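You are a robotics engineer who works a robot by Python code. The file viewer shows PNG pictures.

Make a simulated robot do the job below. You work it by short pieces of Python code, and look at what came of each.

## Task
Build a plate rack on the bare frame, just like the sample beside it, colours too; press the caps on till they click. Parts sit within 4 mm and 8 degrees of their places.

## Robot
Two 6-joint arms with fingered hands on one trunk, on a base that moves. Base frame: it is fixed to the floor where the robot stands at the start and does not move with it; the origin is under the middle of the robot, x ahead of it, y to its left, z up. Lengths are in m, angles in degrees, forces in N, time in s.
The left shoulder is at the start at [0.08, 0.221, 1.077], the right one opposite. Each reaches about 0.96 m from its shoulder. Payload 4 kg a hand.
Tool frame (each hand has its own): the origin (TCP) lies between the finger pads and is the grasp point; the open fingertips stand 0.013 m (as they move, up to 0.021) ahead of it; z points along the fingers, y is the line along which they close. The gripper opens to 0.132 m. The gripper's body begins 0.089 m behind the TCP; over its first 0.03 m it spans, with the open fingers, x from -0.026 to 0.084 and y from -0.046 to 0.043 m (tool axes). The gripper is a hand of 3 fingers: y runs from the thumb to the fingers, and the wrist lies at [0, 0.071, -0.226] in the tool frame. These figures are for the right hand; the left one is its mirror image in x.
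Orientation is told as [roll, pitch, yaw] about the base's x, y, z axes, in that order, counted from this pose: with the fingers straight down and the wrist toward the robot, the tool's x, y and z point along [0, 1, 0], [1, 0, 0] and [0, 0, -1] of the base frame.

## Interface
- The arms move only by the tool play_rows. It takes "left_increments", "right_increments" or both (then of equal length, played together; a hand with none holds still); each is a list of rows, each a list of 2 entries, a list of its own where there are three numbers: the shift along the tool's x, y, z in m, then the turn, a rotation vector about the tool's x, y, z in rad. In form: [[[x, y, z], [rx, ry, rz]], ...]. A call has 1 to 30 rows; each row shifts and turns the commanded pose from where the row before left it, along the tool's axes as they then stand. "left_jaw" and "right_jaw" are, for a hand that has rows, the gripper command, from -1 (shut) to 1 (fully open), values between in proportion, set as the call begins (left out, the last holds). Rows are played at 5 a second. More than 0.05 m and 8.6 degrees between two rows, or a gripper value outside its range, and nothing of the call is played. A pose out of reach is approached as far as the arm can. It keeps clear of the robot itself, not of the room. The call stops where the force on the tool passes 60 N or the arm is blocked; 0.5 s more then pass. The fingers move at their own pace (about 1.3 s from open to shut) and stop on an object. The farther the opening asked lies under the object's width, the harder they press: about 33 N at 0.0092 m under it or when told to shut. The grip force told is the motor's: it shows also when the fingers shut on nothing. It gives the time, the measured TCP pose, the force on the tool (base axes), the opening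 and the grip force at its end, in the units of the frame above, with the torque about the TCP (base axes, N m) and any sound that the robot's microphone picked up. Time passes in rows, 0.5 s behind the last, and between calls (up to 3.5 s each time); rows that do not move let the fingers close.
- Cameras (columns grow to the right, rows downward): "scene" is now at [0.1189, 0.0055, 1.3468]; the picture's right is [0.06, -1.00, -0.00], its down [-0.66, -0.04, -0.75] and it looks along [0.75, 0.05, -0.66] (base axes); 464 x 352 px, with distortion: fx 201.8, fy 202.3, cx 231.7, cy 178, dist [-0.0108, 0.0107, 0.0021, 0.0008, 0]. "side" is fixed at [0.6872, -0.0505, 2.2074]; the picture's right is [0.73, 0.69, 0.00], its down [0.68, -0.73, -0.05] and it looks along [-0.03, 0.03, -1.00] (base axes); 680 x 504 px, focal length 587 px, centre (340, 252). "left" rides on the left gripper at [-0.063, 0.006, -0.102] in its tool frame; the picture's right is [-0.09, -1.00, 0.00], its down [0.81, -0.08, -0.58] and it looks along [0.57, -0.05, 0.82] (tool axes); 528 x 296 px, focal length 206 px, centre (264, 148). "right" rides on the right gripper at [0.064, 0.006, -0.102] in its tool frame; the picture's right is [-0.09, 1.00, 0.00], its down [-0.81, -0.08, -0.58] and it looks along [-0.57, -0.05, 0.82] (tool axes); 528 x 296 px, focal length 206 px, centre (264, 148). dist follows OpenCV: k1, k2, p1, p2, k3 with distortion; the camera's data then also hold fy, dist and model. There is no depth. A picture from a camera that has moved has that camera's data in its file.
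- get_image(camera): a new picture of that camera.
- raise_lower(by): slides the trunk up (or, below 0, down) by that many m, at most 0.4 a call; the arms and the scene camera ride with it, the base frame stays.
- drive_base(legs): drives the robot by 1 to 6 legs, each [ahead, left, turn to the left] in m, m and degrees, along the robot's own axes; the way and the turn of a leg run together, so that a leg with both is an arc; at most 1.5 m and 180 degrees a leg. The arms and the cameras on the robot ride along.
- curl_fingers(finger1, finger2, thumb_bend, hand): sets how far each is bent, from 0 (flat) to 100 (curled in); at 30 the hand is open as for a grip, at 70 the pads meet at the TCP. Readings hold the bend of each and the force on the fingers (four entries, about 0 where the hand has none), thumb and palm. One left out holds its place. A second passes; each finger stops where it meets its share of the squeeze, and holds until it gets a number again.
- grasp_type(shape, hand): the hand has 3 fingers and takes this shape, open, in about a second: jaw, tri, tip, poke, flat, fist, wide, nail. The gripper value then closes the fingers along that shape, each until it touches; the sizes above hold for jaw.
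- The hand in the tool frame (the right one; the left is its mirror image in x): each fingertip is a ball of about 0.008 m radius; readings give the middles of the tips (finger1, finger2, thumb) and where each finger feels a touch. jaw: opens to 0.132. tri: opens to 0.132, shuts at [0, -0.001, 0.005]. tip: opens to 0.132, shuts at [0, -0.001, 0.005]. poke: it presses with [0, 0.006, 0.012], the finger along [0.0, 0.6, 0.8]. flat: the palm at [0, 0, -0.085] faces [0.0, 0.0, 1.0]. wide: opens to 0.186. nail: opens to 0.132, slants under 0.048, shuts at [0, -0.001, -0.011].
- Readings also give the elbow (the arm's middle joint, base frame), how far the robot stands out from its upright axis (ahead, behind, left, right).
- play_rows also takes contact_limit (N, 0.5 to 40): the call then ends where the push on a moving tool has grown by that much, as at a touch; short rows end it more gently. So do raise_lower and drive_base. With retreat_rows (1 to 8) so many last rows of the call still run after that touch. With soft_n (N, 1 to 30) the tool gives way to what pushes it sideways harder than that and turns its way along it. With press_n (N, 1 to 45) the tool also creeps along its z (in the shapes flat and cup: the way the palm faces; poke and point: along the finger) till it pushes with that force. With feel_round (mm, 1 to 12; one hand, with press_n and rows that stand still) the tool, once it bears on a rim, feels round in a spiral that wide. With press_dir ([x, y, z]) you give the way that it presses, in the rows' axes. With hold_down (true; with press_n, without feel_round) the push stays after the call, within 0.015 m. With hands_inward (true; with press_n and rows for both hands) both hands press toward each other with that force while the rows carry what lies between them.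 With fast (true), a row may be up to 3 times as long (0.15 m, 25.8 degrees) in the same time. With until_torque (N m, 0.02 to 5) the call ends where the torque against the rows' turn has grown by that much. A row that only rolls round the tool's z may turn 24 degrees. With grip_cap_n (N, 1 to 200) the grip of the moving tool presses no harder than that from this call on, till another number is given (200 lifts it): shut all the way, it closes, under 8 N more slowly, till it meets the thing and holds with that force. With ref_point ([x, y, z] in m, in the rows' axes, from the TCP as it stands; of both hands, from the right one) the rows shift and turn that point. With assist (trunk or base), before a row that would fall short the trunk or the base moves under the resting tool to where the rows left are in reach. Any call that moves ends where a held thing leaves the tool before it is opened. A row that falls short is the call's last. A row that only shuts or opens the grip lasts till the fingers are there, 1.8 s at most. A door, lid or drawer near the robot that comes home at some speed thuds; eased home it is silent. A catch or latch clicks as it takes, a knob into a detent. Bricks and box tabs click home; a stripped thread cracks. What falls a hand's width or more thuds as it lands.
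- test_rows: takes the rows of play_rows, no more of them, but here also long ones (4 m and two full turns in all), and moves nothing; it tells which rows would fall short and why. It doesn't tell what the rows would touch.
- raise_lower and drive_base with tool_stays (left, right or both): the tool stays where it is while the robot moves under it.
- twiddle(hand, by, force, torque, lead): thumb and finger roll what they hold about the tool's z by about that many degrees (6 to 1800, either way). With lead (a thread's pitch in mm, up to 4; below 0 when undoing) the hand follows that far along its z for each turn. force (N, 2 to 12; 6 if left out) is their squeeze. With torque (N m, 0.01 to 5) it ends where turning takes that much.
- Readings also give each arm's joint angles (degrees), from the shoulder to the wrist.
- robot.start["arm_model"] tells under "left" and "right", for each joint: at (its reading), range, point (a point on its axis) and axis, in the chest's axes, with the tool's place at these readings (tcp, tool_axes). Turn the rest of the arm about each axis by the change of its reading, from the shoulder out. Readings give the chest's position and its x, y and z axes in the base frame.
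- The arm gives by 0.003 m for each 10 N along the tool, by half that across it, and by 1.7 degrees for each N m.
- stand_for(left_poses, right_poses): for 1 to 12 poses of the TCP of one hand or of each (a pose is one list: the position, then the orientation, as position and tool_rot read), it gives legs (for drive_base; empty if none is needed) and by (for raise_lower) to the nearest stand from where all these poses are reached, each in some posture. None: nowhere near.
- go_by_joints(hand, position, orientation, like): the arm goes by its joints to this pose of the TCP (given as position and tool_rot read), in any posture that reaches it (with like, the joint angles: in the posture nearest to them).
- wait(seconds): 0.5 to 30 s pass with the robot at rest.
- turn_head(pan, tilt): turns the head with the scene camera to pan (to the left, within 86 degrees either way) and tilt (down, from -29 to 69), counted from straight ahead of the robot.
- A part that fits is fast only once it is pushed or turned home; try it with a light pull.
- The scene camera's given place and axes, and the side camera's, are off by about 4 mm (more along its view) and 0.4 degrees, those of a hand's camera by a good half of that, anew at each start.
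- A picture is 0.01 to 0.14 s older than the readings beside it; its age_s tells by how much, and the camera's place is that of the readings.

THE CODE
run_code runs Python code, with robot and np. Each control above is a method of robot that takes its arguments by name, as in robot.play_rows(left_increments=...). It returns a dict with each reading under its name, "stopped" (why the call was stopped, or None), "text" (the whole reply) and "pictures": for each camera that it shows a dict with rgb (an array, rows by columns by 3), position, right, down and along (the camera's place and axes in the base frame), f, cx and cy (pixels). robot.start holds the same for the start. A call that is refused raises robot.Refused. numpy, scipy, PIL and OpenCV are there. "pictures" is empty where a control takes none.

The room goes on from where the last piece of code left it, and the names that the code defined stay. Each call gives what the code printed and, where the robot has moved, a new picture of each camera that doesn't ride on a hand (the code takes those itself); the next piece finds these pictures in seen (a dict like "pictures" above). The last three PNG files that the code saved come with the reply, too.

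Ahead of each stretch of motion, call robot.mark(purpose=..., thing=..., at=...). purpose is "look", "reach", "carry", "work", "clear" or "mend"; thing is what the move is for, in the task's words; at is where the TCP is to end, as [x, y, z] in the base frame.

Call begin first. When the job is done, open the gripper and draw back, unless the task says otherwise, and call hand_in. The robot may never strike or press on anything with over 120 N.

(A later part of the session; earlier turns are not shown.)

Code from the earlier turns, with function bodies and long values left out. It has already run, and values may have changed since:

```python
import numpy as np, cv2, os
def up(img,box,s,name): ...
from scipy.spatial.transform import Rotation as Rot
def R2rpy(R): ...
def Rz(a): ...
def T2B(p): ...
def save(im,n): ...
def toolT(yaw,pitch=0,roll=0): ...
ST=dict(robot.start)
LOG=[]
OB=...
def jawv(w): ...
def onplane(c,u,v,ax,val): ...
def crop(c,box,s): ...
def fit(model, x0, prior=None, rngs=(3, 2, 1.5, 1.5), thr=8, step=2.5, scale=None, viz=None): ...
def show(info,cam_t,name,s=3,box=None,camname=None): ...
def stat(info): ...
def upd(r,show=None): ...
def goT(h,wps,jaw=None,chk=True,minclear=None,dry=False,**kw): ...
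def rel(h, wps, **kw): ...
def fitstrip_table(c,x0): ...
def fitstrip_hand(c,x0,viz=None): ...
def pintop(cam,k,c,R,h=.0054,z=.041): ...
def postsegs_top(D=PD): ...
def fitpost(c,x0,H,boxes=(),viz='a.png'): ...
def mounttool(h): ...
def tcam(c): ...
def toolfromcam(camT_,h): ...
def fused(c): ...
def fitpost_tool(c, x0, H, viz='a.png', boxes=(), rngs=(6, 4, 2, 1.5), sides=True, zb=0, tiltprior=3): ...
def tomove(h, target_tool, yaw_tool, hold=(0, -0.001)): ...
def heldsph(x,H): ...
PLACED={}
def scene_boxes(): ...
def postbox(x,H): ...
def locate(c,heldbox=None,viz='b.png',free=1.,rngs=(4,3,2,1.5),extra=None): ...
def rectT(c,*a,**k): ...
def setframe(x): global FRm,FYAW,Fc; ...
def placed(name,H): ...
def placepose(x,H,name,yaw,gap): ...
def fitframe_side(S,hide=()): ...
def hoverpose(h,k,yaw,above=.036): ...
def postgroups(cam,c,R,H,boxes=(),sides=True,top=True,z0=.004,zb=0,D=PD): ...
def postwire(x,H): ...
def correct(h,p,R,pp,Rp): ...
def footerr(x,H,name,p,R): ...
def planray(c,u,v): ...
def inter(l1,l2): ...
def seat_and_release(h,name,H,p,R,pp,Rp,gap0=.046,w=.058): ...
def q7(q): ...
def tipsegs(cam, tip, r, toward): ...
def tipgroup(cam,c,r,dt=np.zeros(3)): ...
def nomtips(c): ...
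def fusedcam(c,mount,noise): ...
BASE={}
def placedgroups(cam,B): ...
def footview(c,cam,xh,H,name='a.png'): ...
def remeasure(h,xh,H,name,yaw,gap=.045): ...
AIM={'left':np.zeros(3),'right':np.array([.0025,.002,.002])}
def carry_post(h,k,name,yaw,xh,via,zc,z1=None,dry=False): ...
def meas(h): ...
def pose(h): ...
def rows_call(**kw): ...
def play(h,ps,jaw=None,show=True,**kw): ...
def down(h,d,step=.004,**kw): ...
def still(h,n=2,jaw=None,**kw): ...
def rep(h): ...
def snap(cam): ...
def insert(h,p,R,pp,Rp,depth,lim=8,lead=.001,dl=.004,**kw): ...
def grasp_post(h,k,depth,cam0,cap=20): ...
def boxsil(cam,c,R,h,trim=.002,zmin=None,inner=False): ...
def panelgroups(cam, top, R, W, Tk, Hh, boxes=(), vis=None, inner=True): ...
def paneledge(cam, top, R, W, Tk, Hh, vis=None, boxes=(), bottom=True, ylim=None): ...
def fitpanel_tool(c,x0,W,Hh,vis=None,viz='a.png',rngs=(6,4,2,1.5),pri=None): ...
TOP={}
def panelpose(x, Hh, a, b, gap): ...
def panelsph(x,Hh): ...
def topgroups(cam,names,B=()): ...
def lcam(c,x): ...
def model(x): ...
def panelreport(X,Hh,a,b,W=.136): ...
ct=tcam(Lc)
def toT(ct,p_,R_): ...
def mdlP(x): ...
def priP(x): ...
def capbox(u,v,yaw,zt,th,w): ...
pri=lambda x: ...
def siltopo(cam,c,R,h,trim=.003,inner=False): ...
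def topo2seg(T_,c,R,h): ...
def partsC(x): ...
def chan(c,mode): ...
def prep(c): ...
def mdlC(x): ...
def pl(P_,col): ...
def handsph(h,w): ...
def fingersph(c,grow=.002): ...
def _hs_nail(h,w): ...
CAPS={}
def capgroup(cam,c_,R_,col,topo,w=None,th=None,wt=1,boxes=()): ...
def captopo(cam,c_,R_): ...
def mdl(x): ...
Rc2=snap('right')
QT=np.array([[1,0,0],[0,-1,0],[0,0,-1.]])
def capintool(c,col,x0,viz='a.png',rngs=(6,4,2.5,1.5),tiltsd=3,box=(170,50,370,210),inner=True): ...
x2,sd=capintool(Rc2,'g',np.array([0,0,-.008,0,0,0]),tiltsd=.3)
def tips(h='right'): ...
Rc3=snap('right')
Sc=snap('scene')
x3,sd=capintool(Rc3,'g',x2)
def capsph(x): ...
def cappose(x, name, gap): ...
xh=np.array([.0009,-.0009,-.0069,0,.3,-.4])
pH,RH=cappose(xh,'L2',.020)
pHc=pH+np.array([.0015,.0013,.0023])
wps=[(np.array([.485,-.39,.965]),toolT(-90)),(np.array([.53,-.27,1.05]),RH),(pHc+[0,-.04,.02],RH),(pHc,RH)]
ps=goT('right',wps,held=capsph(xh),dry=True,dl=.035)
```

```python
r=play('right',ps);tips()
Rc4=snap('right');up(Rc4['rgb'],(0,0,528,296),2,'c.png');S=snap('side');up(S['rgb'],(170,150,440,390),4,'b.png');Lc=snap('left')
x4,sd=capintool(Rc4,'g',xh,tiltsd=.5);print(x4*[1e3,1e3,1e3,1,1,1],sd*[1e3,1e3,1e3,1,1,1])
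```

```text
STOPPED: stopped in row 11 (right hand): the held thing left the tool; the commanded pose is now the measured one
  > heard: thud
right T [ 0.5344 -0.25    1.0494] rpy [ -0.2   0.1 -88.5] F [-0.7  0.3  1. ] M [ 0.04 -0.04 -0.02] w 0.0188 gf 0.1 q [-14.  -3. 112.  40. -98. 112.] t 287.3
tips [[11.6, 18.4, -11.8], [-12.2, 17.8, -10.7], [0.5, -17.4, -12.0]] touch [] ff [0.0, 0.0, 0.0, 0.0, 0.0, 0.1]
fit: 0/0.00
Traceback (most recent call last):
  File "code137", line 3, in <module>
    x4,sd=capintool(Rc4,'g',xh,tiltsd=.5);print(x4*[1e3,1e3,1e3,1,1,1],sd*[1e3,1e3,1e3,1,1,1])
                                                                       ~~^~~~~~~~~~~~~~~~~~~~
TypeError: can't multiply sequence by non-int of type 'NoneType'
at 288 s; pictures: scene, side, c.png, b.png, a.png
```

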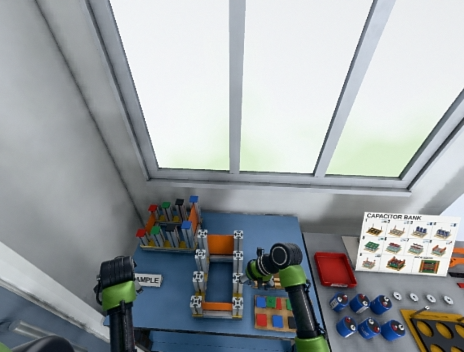

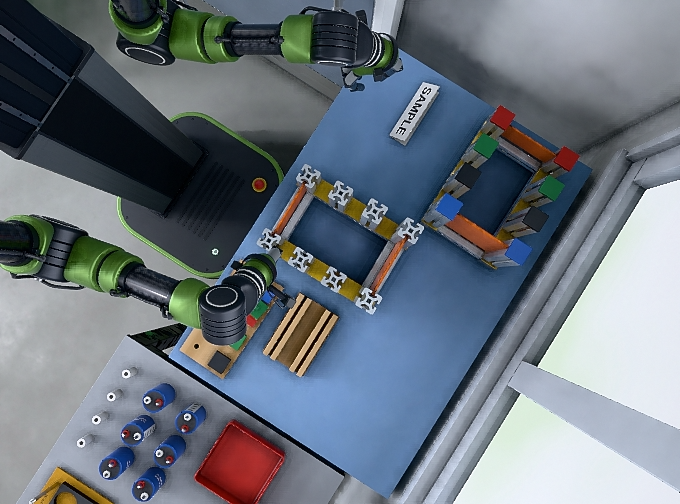

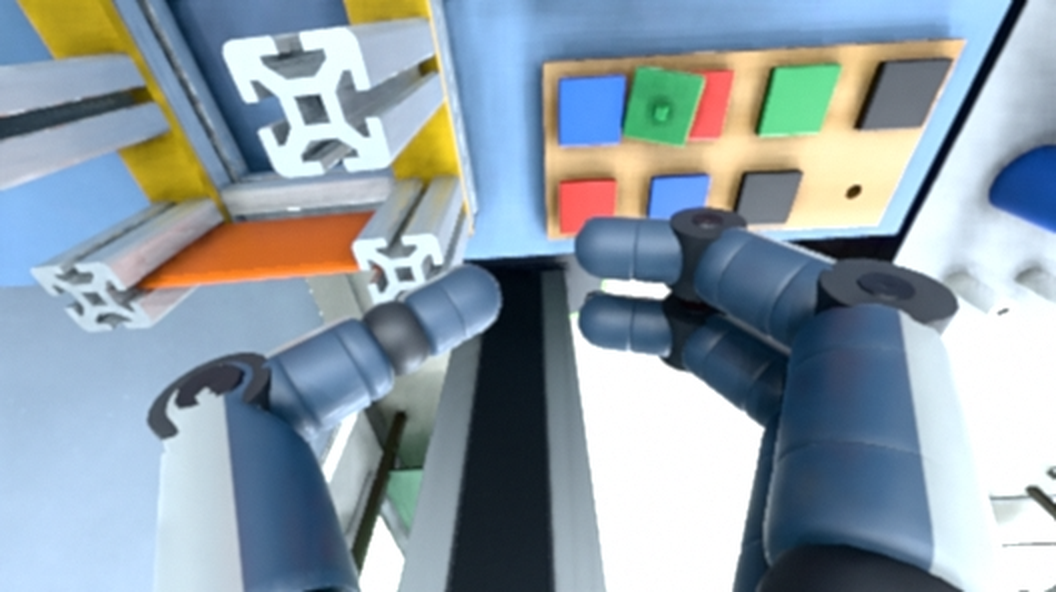

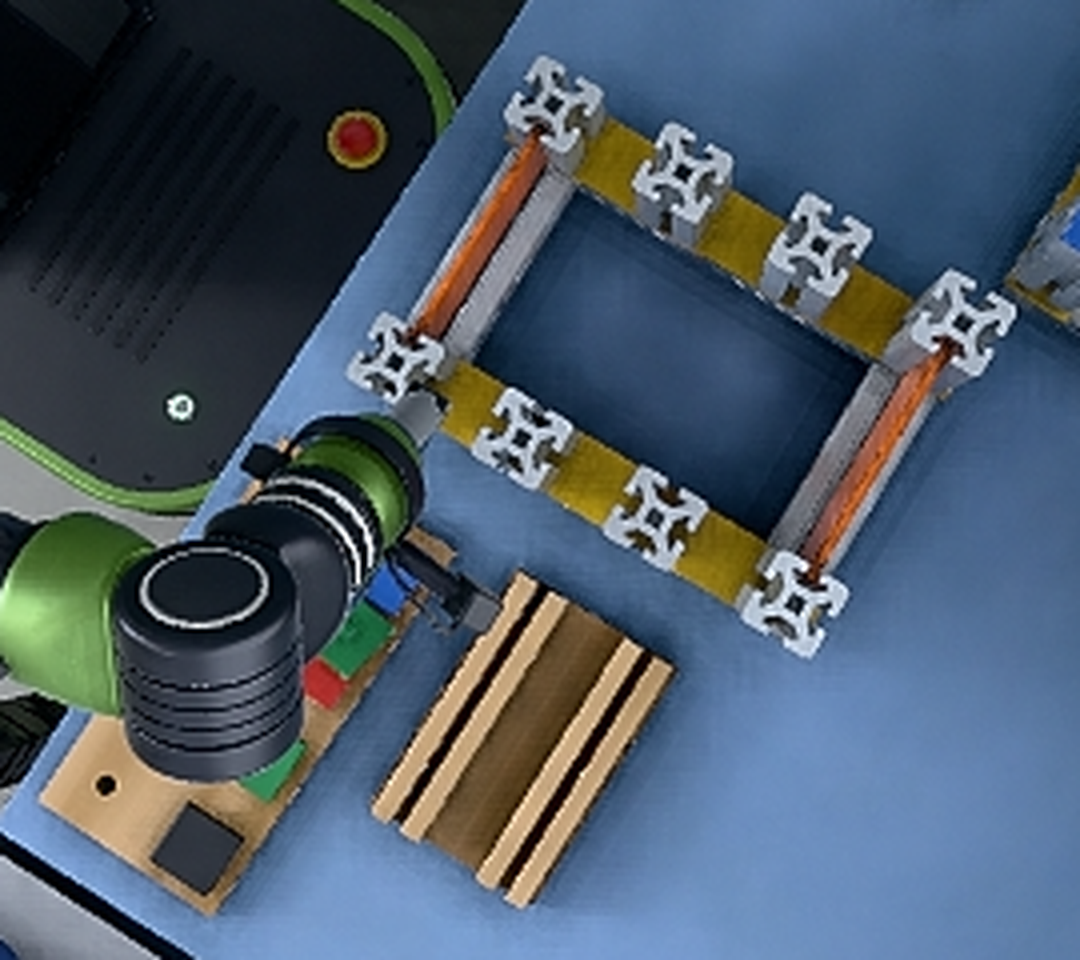

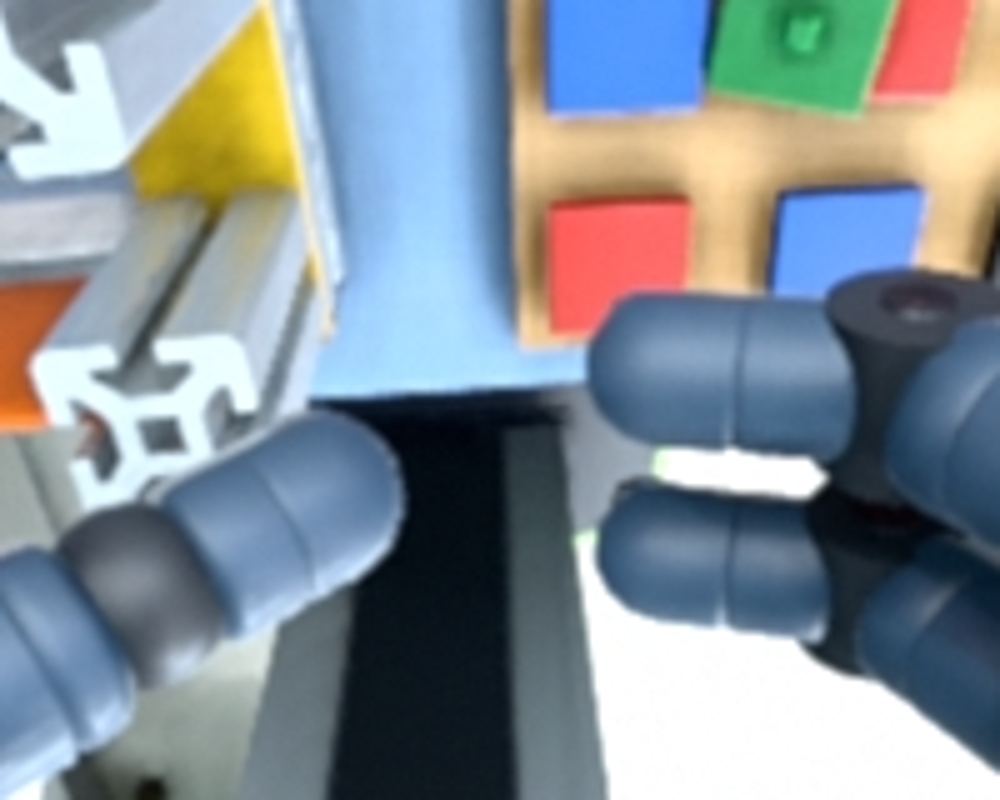

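```python
up(Rc4['rgb'],(260,15,400,125),8,'a.png');Sc=snap('scene');up(Sc['rgb'],(240,270,320,345),10,'b.png');up(S['rgb'],(180,285,290,380),8,'c.png')
for L_ in LOG[-2:]: print(L_['text'][:1500])
```

```text
time_s: 284.8
left_position: [0.4551, 0.278, 1.0712]
left_tool_rot: [-0.1, 0.0, -124.6]
left_ft_force: [0.3, -0.1, 0.6]
left_moment: [-0.01, 0.01, -0.01]
left_grip_width: 0.029
left_finger_force: 0.0
left_shape: jaw
left_bend: [62.0, 62.0, 61.0]
left_finger forces: [0.0, 0.0, 0.0, 0.0, 0.0, 0.0]
left_fingertips: [[-0.0123, 0.0217, 0.0048], [0.0124, 0.0213, 0.0046], [-0.0003, -0.0222, 0.0036]]
left_joint angles: [22.7, -13.9, 0.0, 126.6, -14.7, -75.3, -158.8]
left_elbow: [0.1364, 0.0406, 1.2016]
right_position: [0.548, -0.3866, 0.8992]
right_tool_rot: [0.4, -0.4, -80.4]
right_ft_force: [-0.4, 0.3, -0.1]
right_moment: [0.0, -0.02, 0.01]
right_grip_width: 0.0346
right_finger_force: 5.3
right_shape: nail
right_bend: [64.0, 64.0, 48.0]
right_finger forces: [2.4, 2.2, 0.0, 0.0, 4.2, 0.0]
right_fingertips: [[0.0117, 0.026, -0.0094], [-0.0124, 0.0258, -0.0109], [0.0004, -0.0257, -0.0123]]
right_touch: [[0.0107, 0.0196, -0.0081], [-0.0117, 0.0202, -0.0075], [0.0, -0.02, -0.0081]]
right_joint angles: [27.4, -10.1, 0.0, 94.3, 35.9, -101.7, 65.2]
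right_elbow: [0.2319, -0.3594, 1.2001]
right joints allow a turn about the tool's z of: [100.0, -30.0]
trunk travel left (down, up): [-0.825, 0.015]
robot x, y, heading: [0.1451, -0.1632, 10.3]
stands out: [0.446, 0.29, 0.443, 0.428]
chest position: [0.1459, -0.1624, 1.5731]
chest axes: [[0.9837, 0.18, -0.0011], [-0.18, 0.9837, 0.0], [0.0011, 0.0002, 1.0]]
head pan, tilt: [3.7, 41.3]
time_s: 287.3
left_position: [0.4546, 0.2785, 1.0713]
left_tool_rot: [-0.1, 0.0, -124.6]
left_ft_force: [-0.1, 0.3, -1.1]
left_moment: [0.04, 0.0, -0.01]
left_grip_width: 0.029
left_finger_force: 0.0
left_shape: jaw
left_bend: [62.0, 62.0, 61.0]
left_finger forces: [0.0, 0.0, 0.0, 0.1, 0.0, 0.0]
left_fingertips: [[-0.0123, 0.0217, 0.0048], [0.0124, 0.0213, 0.0046], [-0.0003, -0.0222, 0.0036]]
left_joint angles: [22.8, -14.0, 0.0, 126.7, -14.6, -75.2, -158.9]
left_elbow: [0.1364, 0.0397, 1.1994]
right_position: [0.5701, -0.1505, 1.0494]
right_tool_rot: [-0.2, 0.1, -77.9]
right_ft_force: [-0.8, 0.2, 1.0]
right_moment: [0.05, -0.03, -0.02]
right_grip_width: 0.0188
right_finger_force: 0.1
right_shape: nail
right_bend: [70.0, 70.0, 50.0]
right_finger forces: [0.0, 0.0, 0.0, 0.0, 0.0, 0.1]
right_fingertips: [[0.0116, 0.0184, -0.0118], [-0.0122, 0.0178, -0.0107], [0.0005, -0.0174, -0.012]]
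right_joint angles: [-13.8, -2.9, 0.0, 112.5, 39.5, -97.7, 111.9]
right_elbow: [0.2776, -0.3564, 1.1964]
right joints allow a turn about the tool's z of: [60.0, -20.0]
trunk travel left (down, up): [-0.825, 0.015]
robot x, y, heading: [0.1451, -0.1631, 10.3]
stands out: [0.512, 0.29, 0.444, 0.307]
chest position: [0.1446, -0.1613, 1.5729]
chest axes: [[0.9837, 0.1801, -0.0013], [-0.1801, 0.9837, -0.0003], [0.0012, 0.0005, 1.0]]
head pan, tilt: [3.7, 41.3]
heard: thud
stopped in row 11 (right hand): the held thing left the tool; the commanded pose is now the measured one
at 288 s; pictures: a.png, b.png, c.png
```

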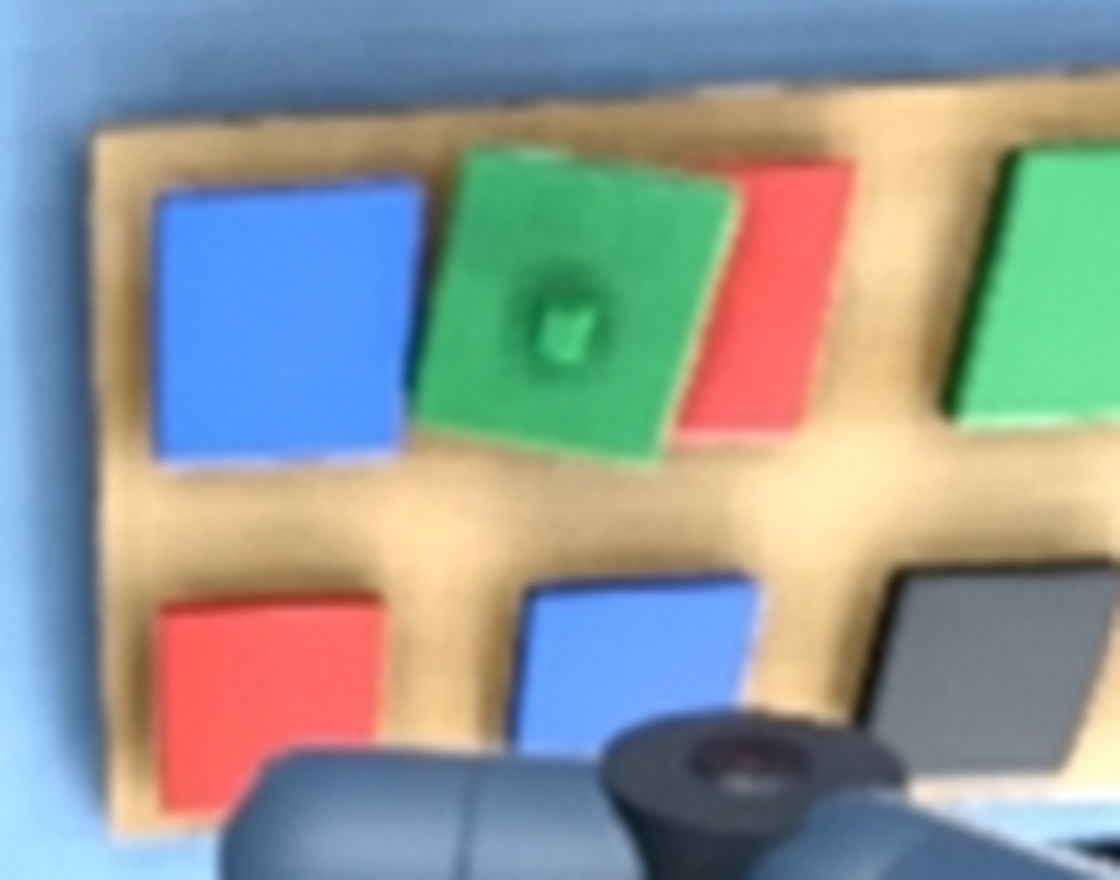

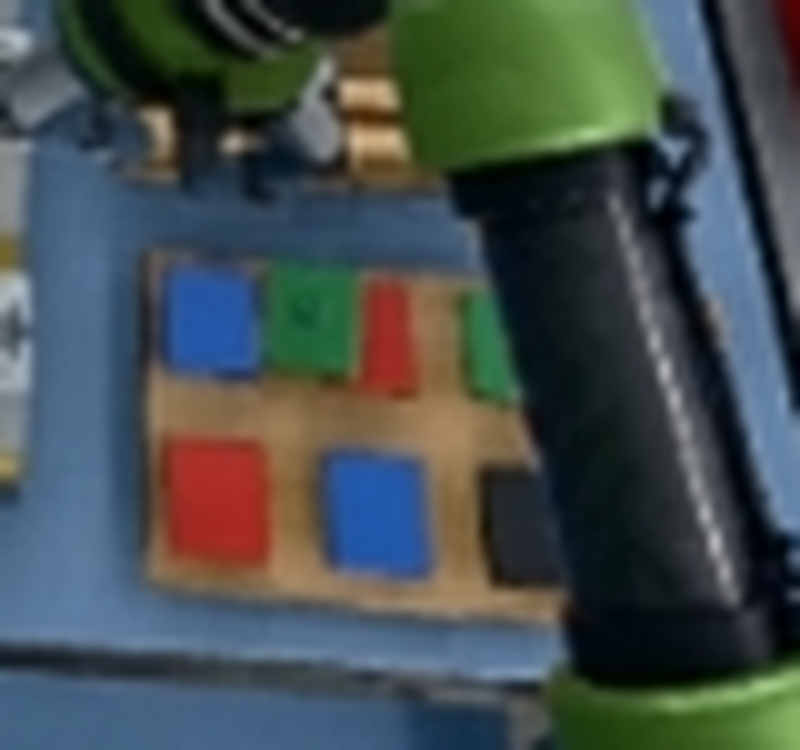

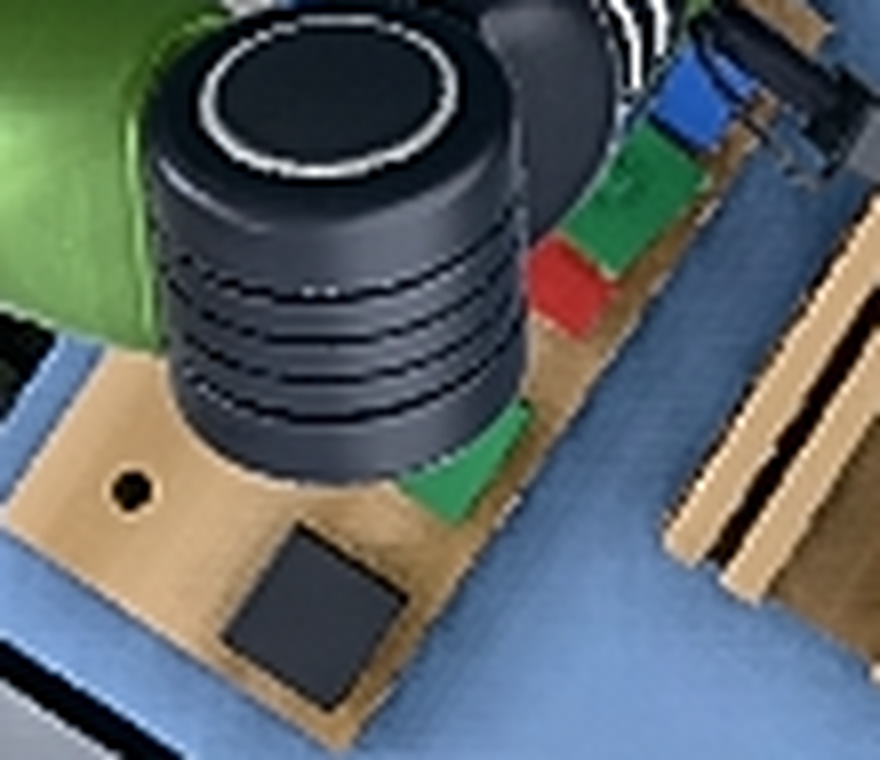

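```python
import linecache
keys=[k for k in linecache.cache if k.startswith('code')]
print(len(keys))
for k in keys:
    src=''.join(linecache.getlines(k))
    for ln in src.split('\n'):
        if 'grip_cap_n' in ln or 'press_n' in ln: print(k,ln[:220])
for L_ in LOG:
    if L_['time_s'] in(31.6,58.2,283.1):print(L_['time_s'],[l for l in L_['text'].split('\n') if 'bend' in l or 'forces' in l or ':' not in l or 'squeez' in l])
```

```text
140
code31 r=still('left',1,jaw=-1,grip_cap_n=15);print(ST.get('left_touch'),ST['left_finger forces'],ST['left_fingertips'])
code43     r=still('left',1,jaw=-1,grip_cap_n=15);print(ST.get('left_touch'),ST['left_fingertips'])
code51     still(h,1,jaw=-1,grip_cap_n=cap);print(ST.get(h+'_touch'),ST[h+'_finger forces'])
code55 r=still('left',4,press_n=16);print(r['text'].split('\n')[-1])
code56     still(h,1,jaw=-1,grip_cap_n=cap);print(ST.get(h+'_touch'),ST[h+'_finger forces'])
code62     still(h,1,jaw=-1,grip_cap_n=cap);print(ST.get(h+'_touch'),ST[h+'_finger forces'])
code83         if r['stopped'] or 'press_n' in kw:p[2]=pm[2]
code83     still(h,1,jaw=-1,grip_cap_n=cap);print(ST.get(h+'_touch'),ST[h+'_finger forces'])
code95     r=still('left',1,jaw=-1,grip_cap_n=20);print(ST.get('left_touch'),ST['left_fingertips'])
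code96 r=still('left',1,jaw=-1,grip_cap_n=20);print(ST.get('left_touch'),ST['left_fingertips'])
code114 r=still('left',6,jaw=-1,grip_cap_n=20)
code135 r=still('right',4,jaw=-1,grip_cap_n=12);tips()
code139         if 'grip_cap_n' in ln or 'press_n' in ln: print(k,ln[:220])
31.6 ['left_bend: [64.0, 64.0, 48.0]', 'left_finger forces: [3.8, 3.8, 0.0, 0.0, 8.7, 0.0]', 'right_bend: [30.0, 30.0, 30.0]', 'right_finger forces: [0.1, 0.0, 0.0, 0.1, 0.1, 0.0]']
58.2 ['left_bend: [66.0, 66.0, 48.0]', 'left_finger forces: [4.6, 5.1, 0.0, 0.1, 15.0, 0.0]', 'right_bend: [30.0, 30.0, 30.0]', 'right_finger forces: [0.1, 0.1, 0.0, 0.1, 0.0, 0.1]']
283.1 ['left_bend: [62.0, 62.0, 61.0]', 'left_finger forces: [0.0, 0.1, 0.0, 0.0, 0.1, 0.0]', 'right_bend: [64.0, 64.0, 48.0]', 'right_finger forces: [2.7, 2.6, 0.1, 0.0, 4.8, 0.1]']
at 288 s; pictures: none, as the robot has not moved
```

```python
FORCE_NAIL={}
def Rx(a): return Rot.from_euler('x',a,degrees=True).as_matrix()
TILT=-1.5
OB['Cfall']=(.535,-.329,.021,.021,.862,.888,-13)
n='Nk';v_=CAPS[n];Rg=Rx(TILT)@toolT(-90+v_[2])
OFFB=np.array([-.0006,.0029,.0019])  # reading minus true, at the board
robot.mark(purpose='reach',thing='black cap',at=T2B(np.r_[v_[:2],.875]).tolist())
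upd(robot.grasp_type(shape='jaw',hand='right'),'right')
wps=[(np.r_[v_[0]+.012,v_[1]+.025,.97],Rg),(np.r_[v_[:2],.907]+OFFB,Rg)]
r=goT('right',wps,w=.07,jaw=jawv(.050),dl=.035);tips()
Rc1=snap('right');up(Rc1['rgb'],(0,0,528,296),2,'c.png')
```

```text
right T [ 0.536  -0.2503  1.0504] rpy [ -0.4   0.  -88.4] F [ 0.1 -0.3 -0.9] M [-0.01 -0.02  0.01] w 0.1318 gf 0.0 q [-14.  -3. 112.  40. -98. 112.] t 288.7
rows 9 joint margin (np.float64(15.4), 'j6', 5) max dq 6 q end [ 14. -13.  99.  37. -95.  77.] | clear: hand-CNb 25mm@8, hand-CNk 32mm@8, hand-board 33mm@8, hand-PR2 33mm@0, hand-CFk 40mm@8, hand-Cfall 40mm@8
right T [ 0.4721 -0.4134  0.9096] rpy [  0.   -1.4 -90.7] F [ 0.1 -0.8 -0.9] M [0.01 0.01 0.01] w 0.0495 gf 0.0 q [ 15. -14. 100.  37. -96.  76.] t 291.0
tips [[12.3, 33.8, 4.7], [-11.6, 33.3, 5.2], [-0.3, -34.6, 3.3]] touch [] ff [0.0, 0.0, 0.0, 0.0, 0.1, 0.0]
at 291 s; pictures: scene, side, c.png
```

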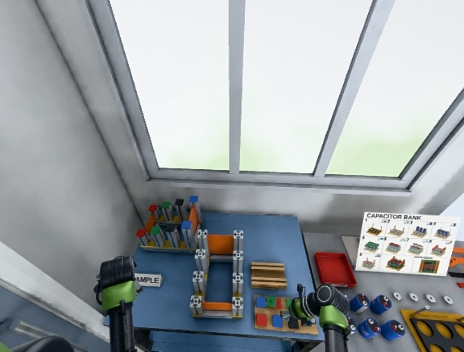

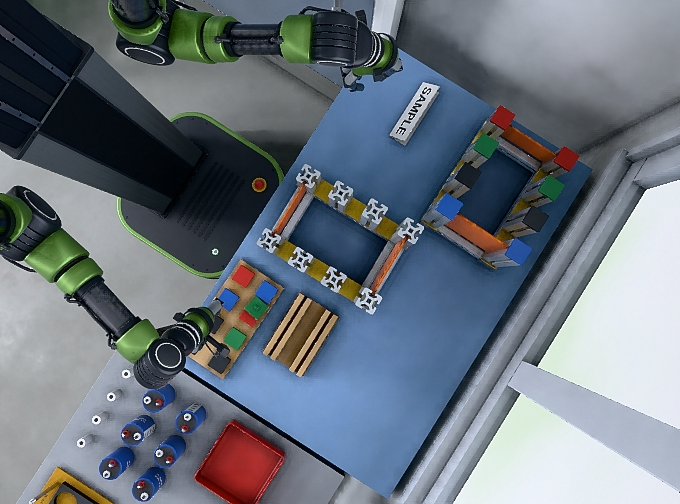

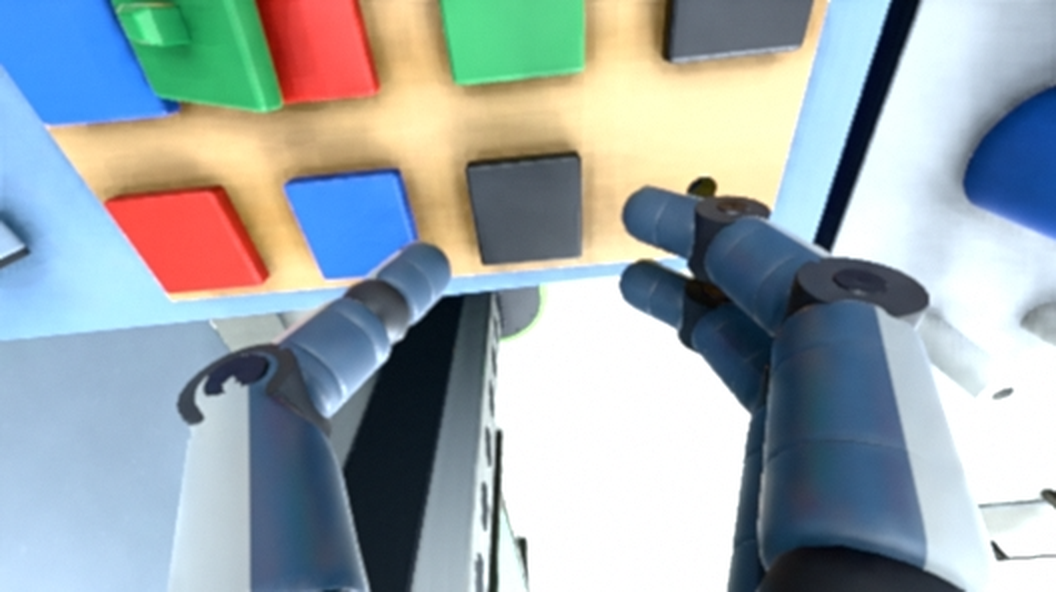

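```python
LEFT={'Fb','Fr','Fg','Fk','Nr','Nb','Nk'}
def boardloc(c,tname,names=None,viz='a.png',off=None,box=(0,0,430,180),boxes=()):
    prep(c);off=-OFFB if off is None else off
    x0=np.r_[off,0,0,0];cm0=lcam(c,x0)[0]
    nm=[tname]+[n for n in (sorted(LEFT) if names is None else names) if n!=tname]
    tp={n:captopo(cm0,np.r_[CAPS[n][:2],.87],Rz(CAPS[n][2])) for n in nm}
    bd=(np.array([BD[0],BD[1],.856]),Rz(BD[2]),np.array([BD[3],BD[4],.006]));tb=siltopo(cm0,*bd)
    Bx=[(np.r_[CAPS[n][:2],.866],Rz(CAPS[n][2]),np.array([.0215,.0215,.005])) for n in nm]+list(boxes)
    def mdl(x):
        cm=lcam(c,x[:6])[0]
        G=[capgroup(cm,np.r_[CAPS[n][:2]+x[6+3*i:8+3*i],.87],Rz(CAPS[n][2]+x[8+3*i]),n[1],tp[n],boxes=boxes) for i,n in enumerate(nm)]
        sg=topo2seg(tb,*bd);G.append(dict(cam=cm,segs=sg,inside=[bd[0]-(s[0]+s[1])/2 for s in sg],mode='y',boxes=Bx,thr=8,w=.3))
        return G
    xx,sd,info=fit(mdl,np.r_[x0,np.zeros(3*len(nm))],lambda x:np.r_[(x[:3]-off)/.002,x[3:6]/.25,x[6:]/np.tile([.0007,.0007,1],len(nm))],rngs=(6,4,3,2,1.5),step=2);stat(info)
    if viz:show(info,BASE[id(c)],viz,3,box)
    _,pt,Rt=lcam(c,xx[:6]);cp=CAPS[tname]+xx[6:9]
    print('off',(xx[:3]*1e3).round(1),xx[3:6].round(2),'cap',cp,'tool',pt,R2rpy(Rt))
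    return pt,Rt,cp
BD=[.5043,-.3848,-.8,.060,.1245]
fallbox=[(np.array([.535,-.329,.874]),Rz(-13),np.array([.023,.023,.012]))]
pt,Rt,cp=boardloc(Rc1,'Nk',['Nb','Nr','Fg','Fk'],boxes=fallbox)
```

```text
fit: 88/0.18 61/0.13 89/0.12 61/0.12 47/0.07 108/0.14
off [ 0.3 -3.3 -1.1] [ 0.41  0.57 -0.14] cap [ 0.4719 -0.4155 -1.0666] tool [ 0.4722 -0.4177  0.9088] [ -0.6444  -1.0058 -90.7788]
at 291 s; pictures: a.png
```

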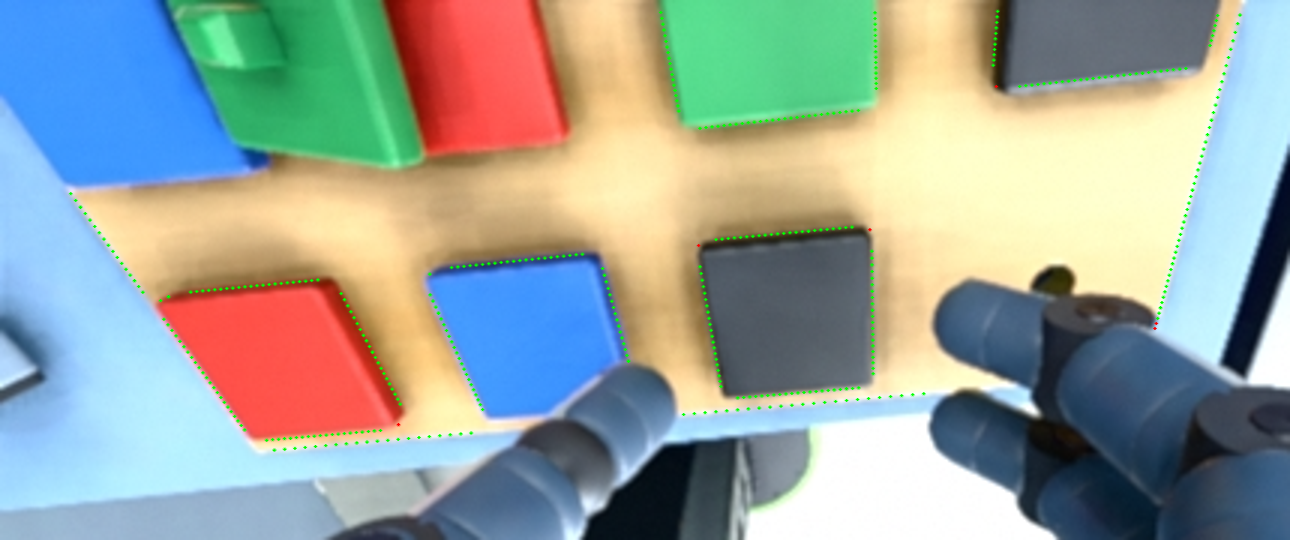

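```python
def descend_cap(pt,Rt,cp,lim=4,w=.046,ty=.0004):
    Rg=Rx(TILT)@toolT(-90+cp[2]);a=Rot.from_matrix(Rg@Rt.T).as_rotvec(degrees=True);a[:2]*=.5
    d=np.r_[cp[:2],.870]-Rg@[0,-ty,.005]-pt;print('d',d,'a',a)
    r=rel('right',[([d[0],d[1],-.015],a),([d[0],d[1],d[2]-.006],a)],dl=.005,blend=1,ease=1,contact_limit=lim,jaw=jawv(w));tips();return r
r=descend_cap(pt,Rt,cp)
Rc2=snap('right');up(Rc2['rgb'],(100,20,440,276),3,'c.png')
x2,sd=capintool(Rc2,'k',np.array([0,0,.005,-1.3,0,0]),tiltsd=.3,box=(170,30,370,190));print(x2*[1e3,1e3,1e3,1,1,1],sd*[1e3,1e3,1e3,1,1,1])
```

```text
d [-0.0003  0.0019 -0.0338] a [-0.2523 -0.3321 -0.2735]
STOPPED: stopped in row 9 (right hand): the force on the tool changed by as much as was asked; the commanded pose now lies on the row's line, as far along as the tool got
right T [ 0.4728 -0.4134  0.8796] rpy [  0.3  -1.7 -91.2] F [0.  1.3 0.9] M [ 0.05  0.02 -0.01] w 0.0456 gf 0.0 q [ 14. -13.  94.  37. -91.  74.] t 293.2
tips [[11.1, 31.2, 6.4], [-12.8, 31.1, 6.1], [0.0, -32.2, 4.0]] touch [None, None, [-3.5, -34.8, 13.7]] ff [0.1, 0.1, 0.0, 0.1, 1.0, 0.0]
fit: 116/0.16
[ 0.0695 -1.6016  8.0963 -1.1015  0.1675 -1.2837] [0.1214 0.0777 0.2685 0.2875 0.2753 0.2482]
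at 293 s; pictures: scene, side, c.png, a.png
```

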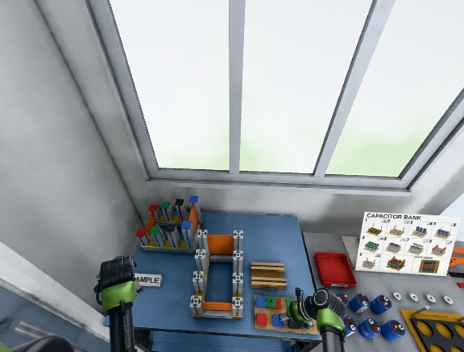

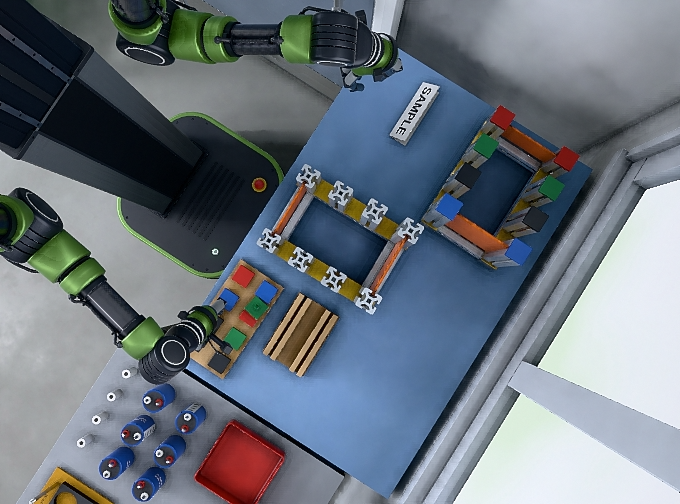

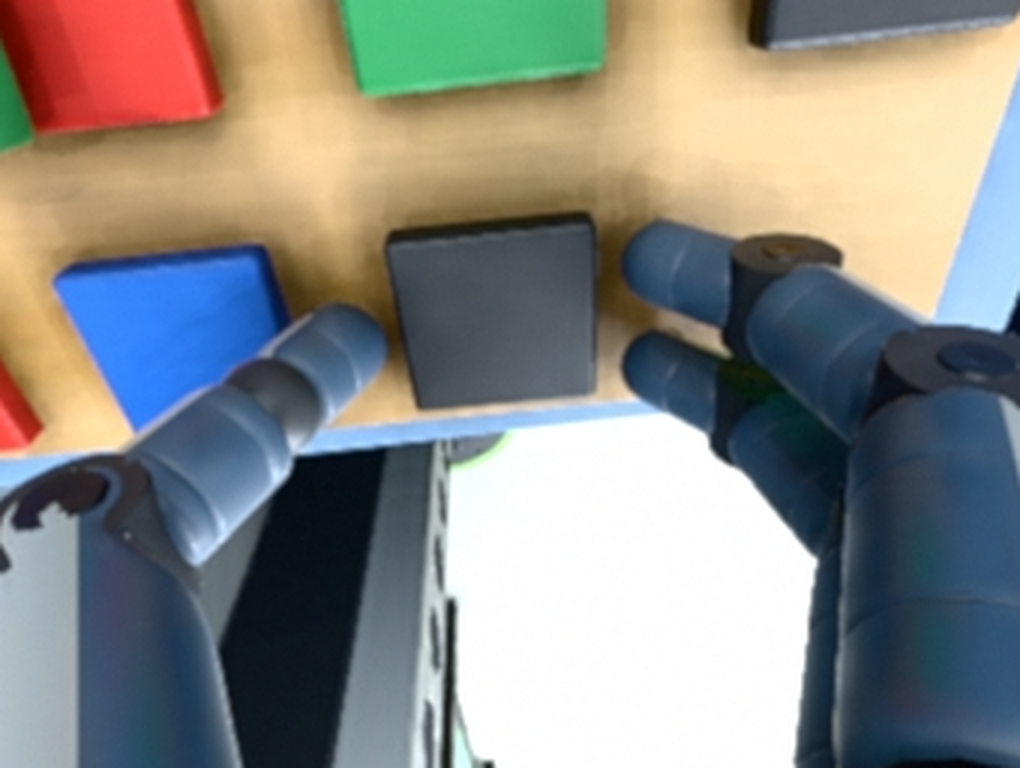

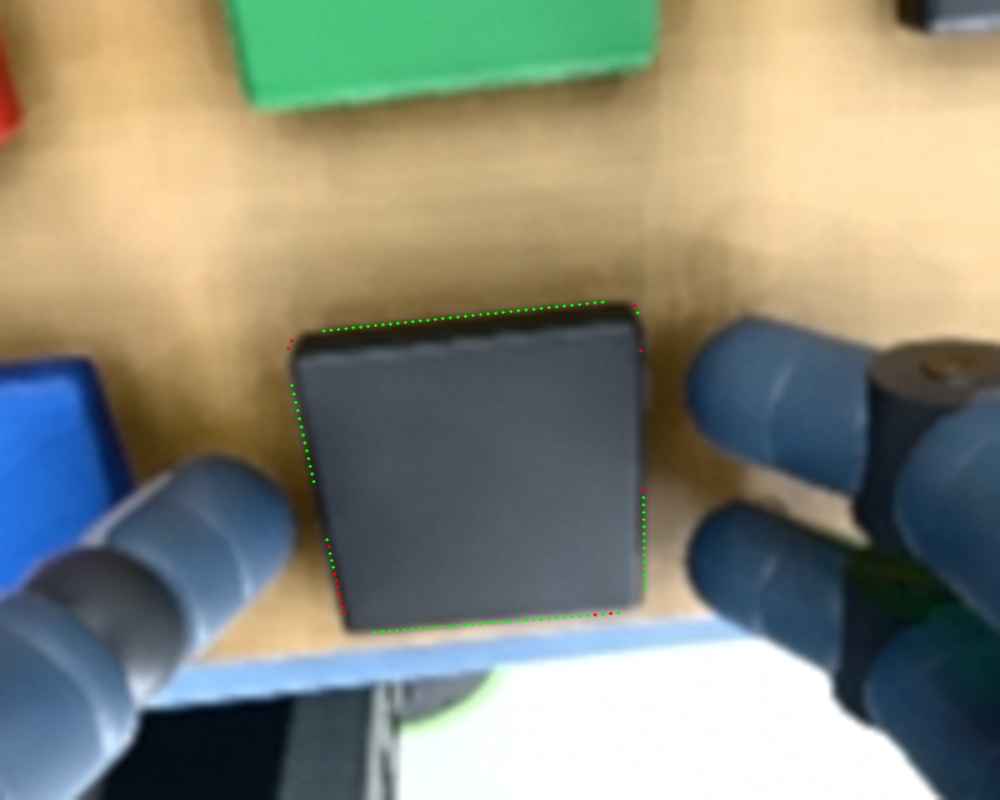

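```python
r=rel('right',[([0,.0008,-.002],[0,0,0])],dl=.001,ease=1,jaw=-1,grip_cap_n=15);tips()
Rc3=snap('right');up(Rc3['rgb'],(100,20,440,276),3,'c.png')
x3,sd=capintool(Rc3,'k',x2,tiltsd=.3,box=(170,30,370,190));print(x3*[1e3,1e3,1e3,1,1,1],sd*[1e3,1e3,1e3,1,1,1])
```

```text
right T [ 0.4715 -0.4123  0.8789] rpy [  0.4  -1.9 -91.2] F [-0.6 -1.3  2. ] M [0.01 0.03 0.03] w 0.0363 gf 15.1 q [ 14. -13.  94.  37. -90.  74.] t 294.8
tips [[12.1, 25.8, 4.9], [-12.6, 25.0, 5.0], [-0.6, -26.5, 2.7]] touch [[10.3, 19.2, 6.8], [-11.9, 18.8, 6.9], [0.3, -20.7, 4.8]] ff [7.4, 7.4, 0.1, 0.0, 13.6, 0.0]
fit: 99/0.10
[ 0.2265 -1.5768  8.1734 -0.8972  0.0778 -1.4547] [0.12   0.0829 0.2658 0.2909 0.2749 0.2661]
at 295 s; pictures: scene, side, c.png, a.png
```

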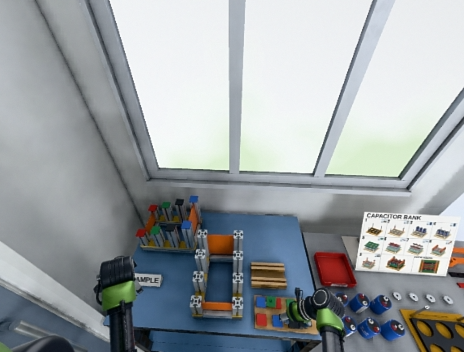

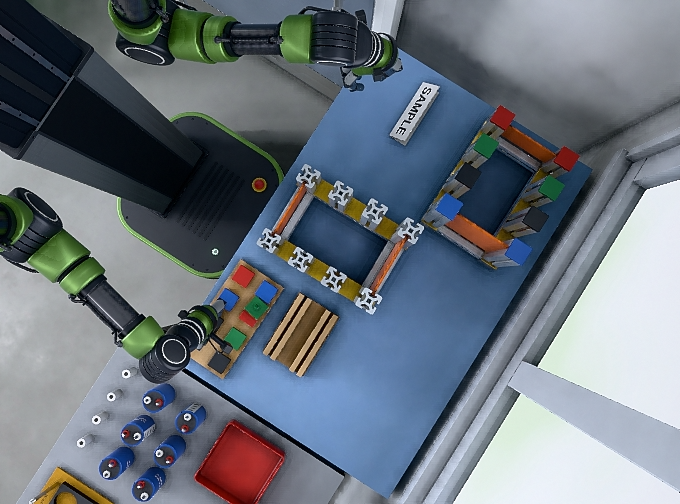

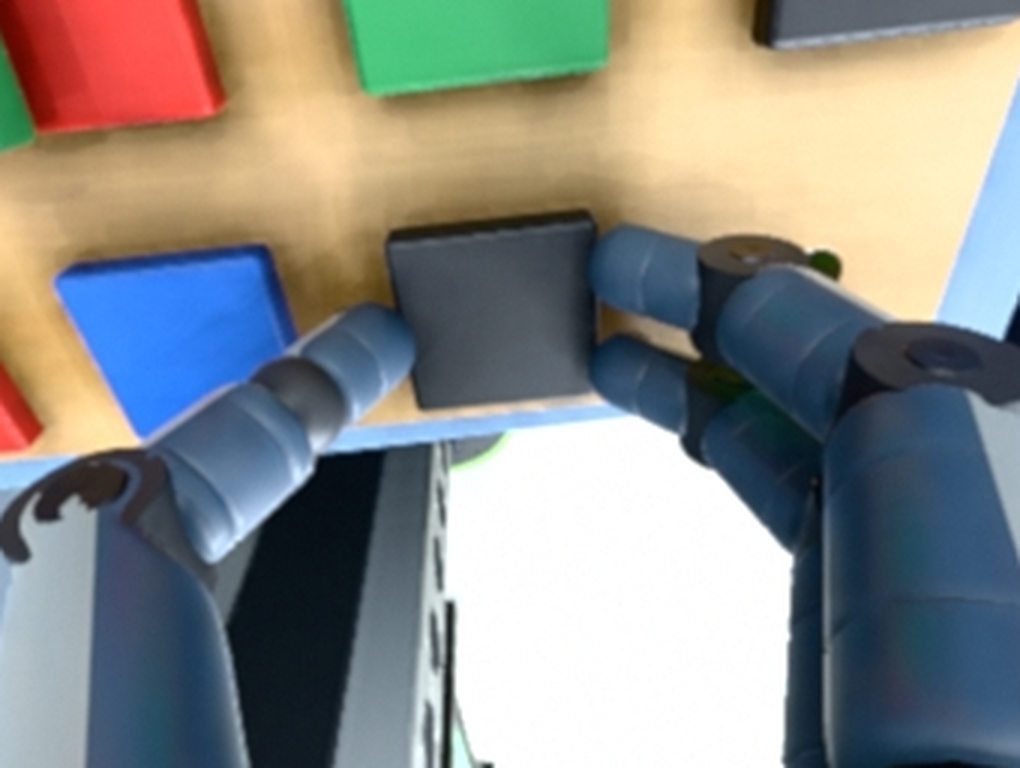

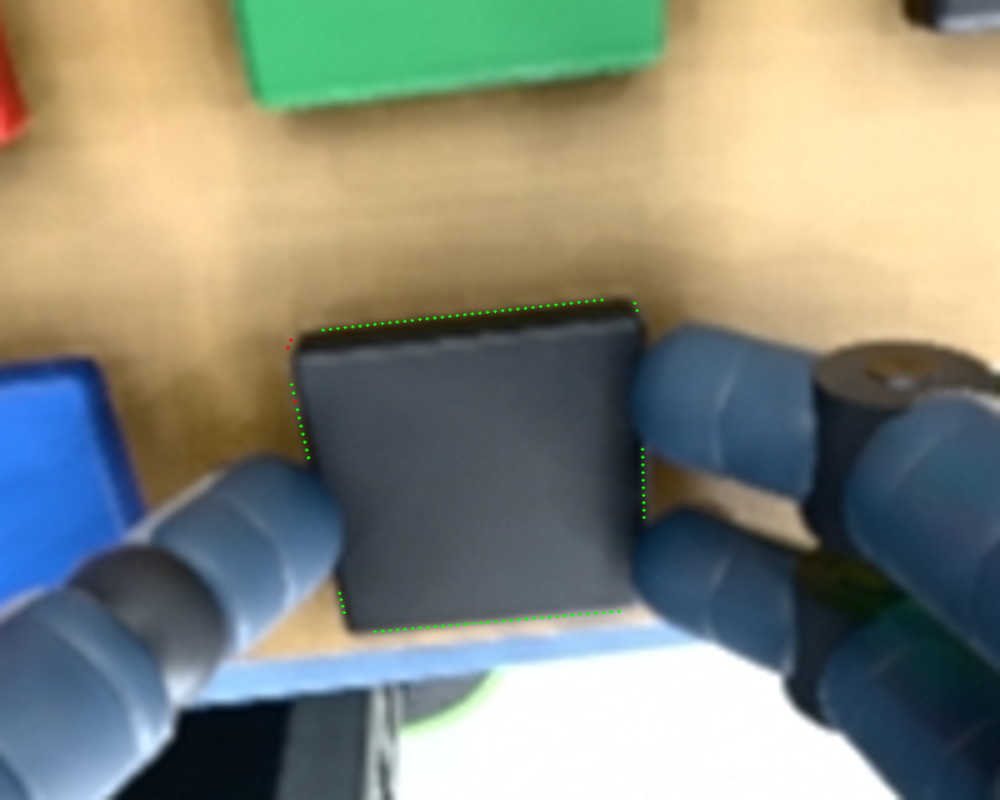

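```python
robot.mark(purpose='carry',thing='black cap',at=T2B(np.r_[TOP['L3'][:2],1.053]).tolist())
r=rel('right',[([0,0,.007],[0,0,0])],dl=.004,ease=1);tips()
Rc4=snap('right');x4,sd=capintool(Rc4,'k',x3,tiltsd=.6,viz=None);print(x4*[1e3,1e3,1e3,1,1,1])
upd(robot.wait(seconds=3),'right');tips()
Rc5=snap('right');x5,sd=capintool(Rc5,'k',x3,tiltsd=.6,box=(170,30,370,190));print(x5*[1e3,1e3,1e3,1,1,1])
save(np.hstack([crop(c_,(200,75,330,170),4) for c_ in(Rc3,Rc4,Rc5)]),'c.png')
```

```text
right T [ 0.4718 -0.4125  0.8838] rpy [  0.3  -1.9 -91.1] F [-0.2 -0.5 -0.3] M [-0.04  0.01  0.  ] w 0.0361 gf 15.1 q [ 14. -13.  95.  37. -91.  74.] t 295.8
tips [[12.1, 25.8, 4.9], [-12.6, 25.0, 5.0], [-0.6, -26.5, 2.7]] touch [[10.9, 19.7, 7.3], [-11.3, 19.8, 6.0], [-0.6, -21.1, 6.6]] ff [6.1, 6.1, 0.0, 0.0, 11.7, 0.0]
fit: 102/0.11
[ 0.2526 -1.5306  8.8071 -0.036  -0.1034 -1.1985]
right T [ 0.4718 -0.4125  0.8838] rpy [  0.3  -1.8 -91.1] F [ 0.3 -0.8 -0.5] M [ 0.02 -0.02 -0.02] w 0.0361 gf 14.9 q [ 14. -13.  95.  37. -91.  74.] t 298.8
tips [[12.1, 25.8, 4.9], [-12.6, 25.0, 5.0], [-0.6, -26.5, 2.7]] touch [[10.6, 18.3, 6.8], [-12.2, 18.5, 6.3], [0.7, -21.0, 6.1]] ff [5.9, 6.0, 0.0, 0.1, 11.8, 0.1]
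fit: 102/0.10
[ 0.2517 -1.534   8.8132 -0.0308 -0.1277 -1.2215]
at 299 s; pictures: scene, side, a.png, c.png
```

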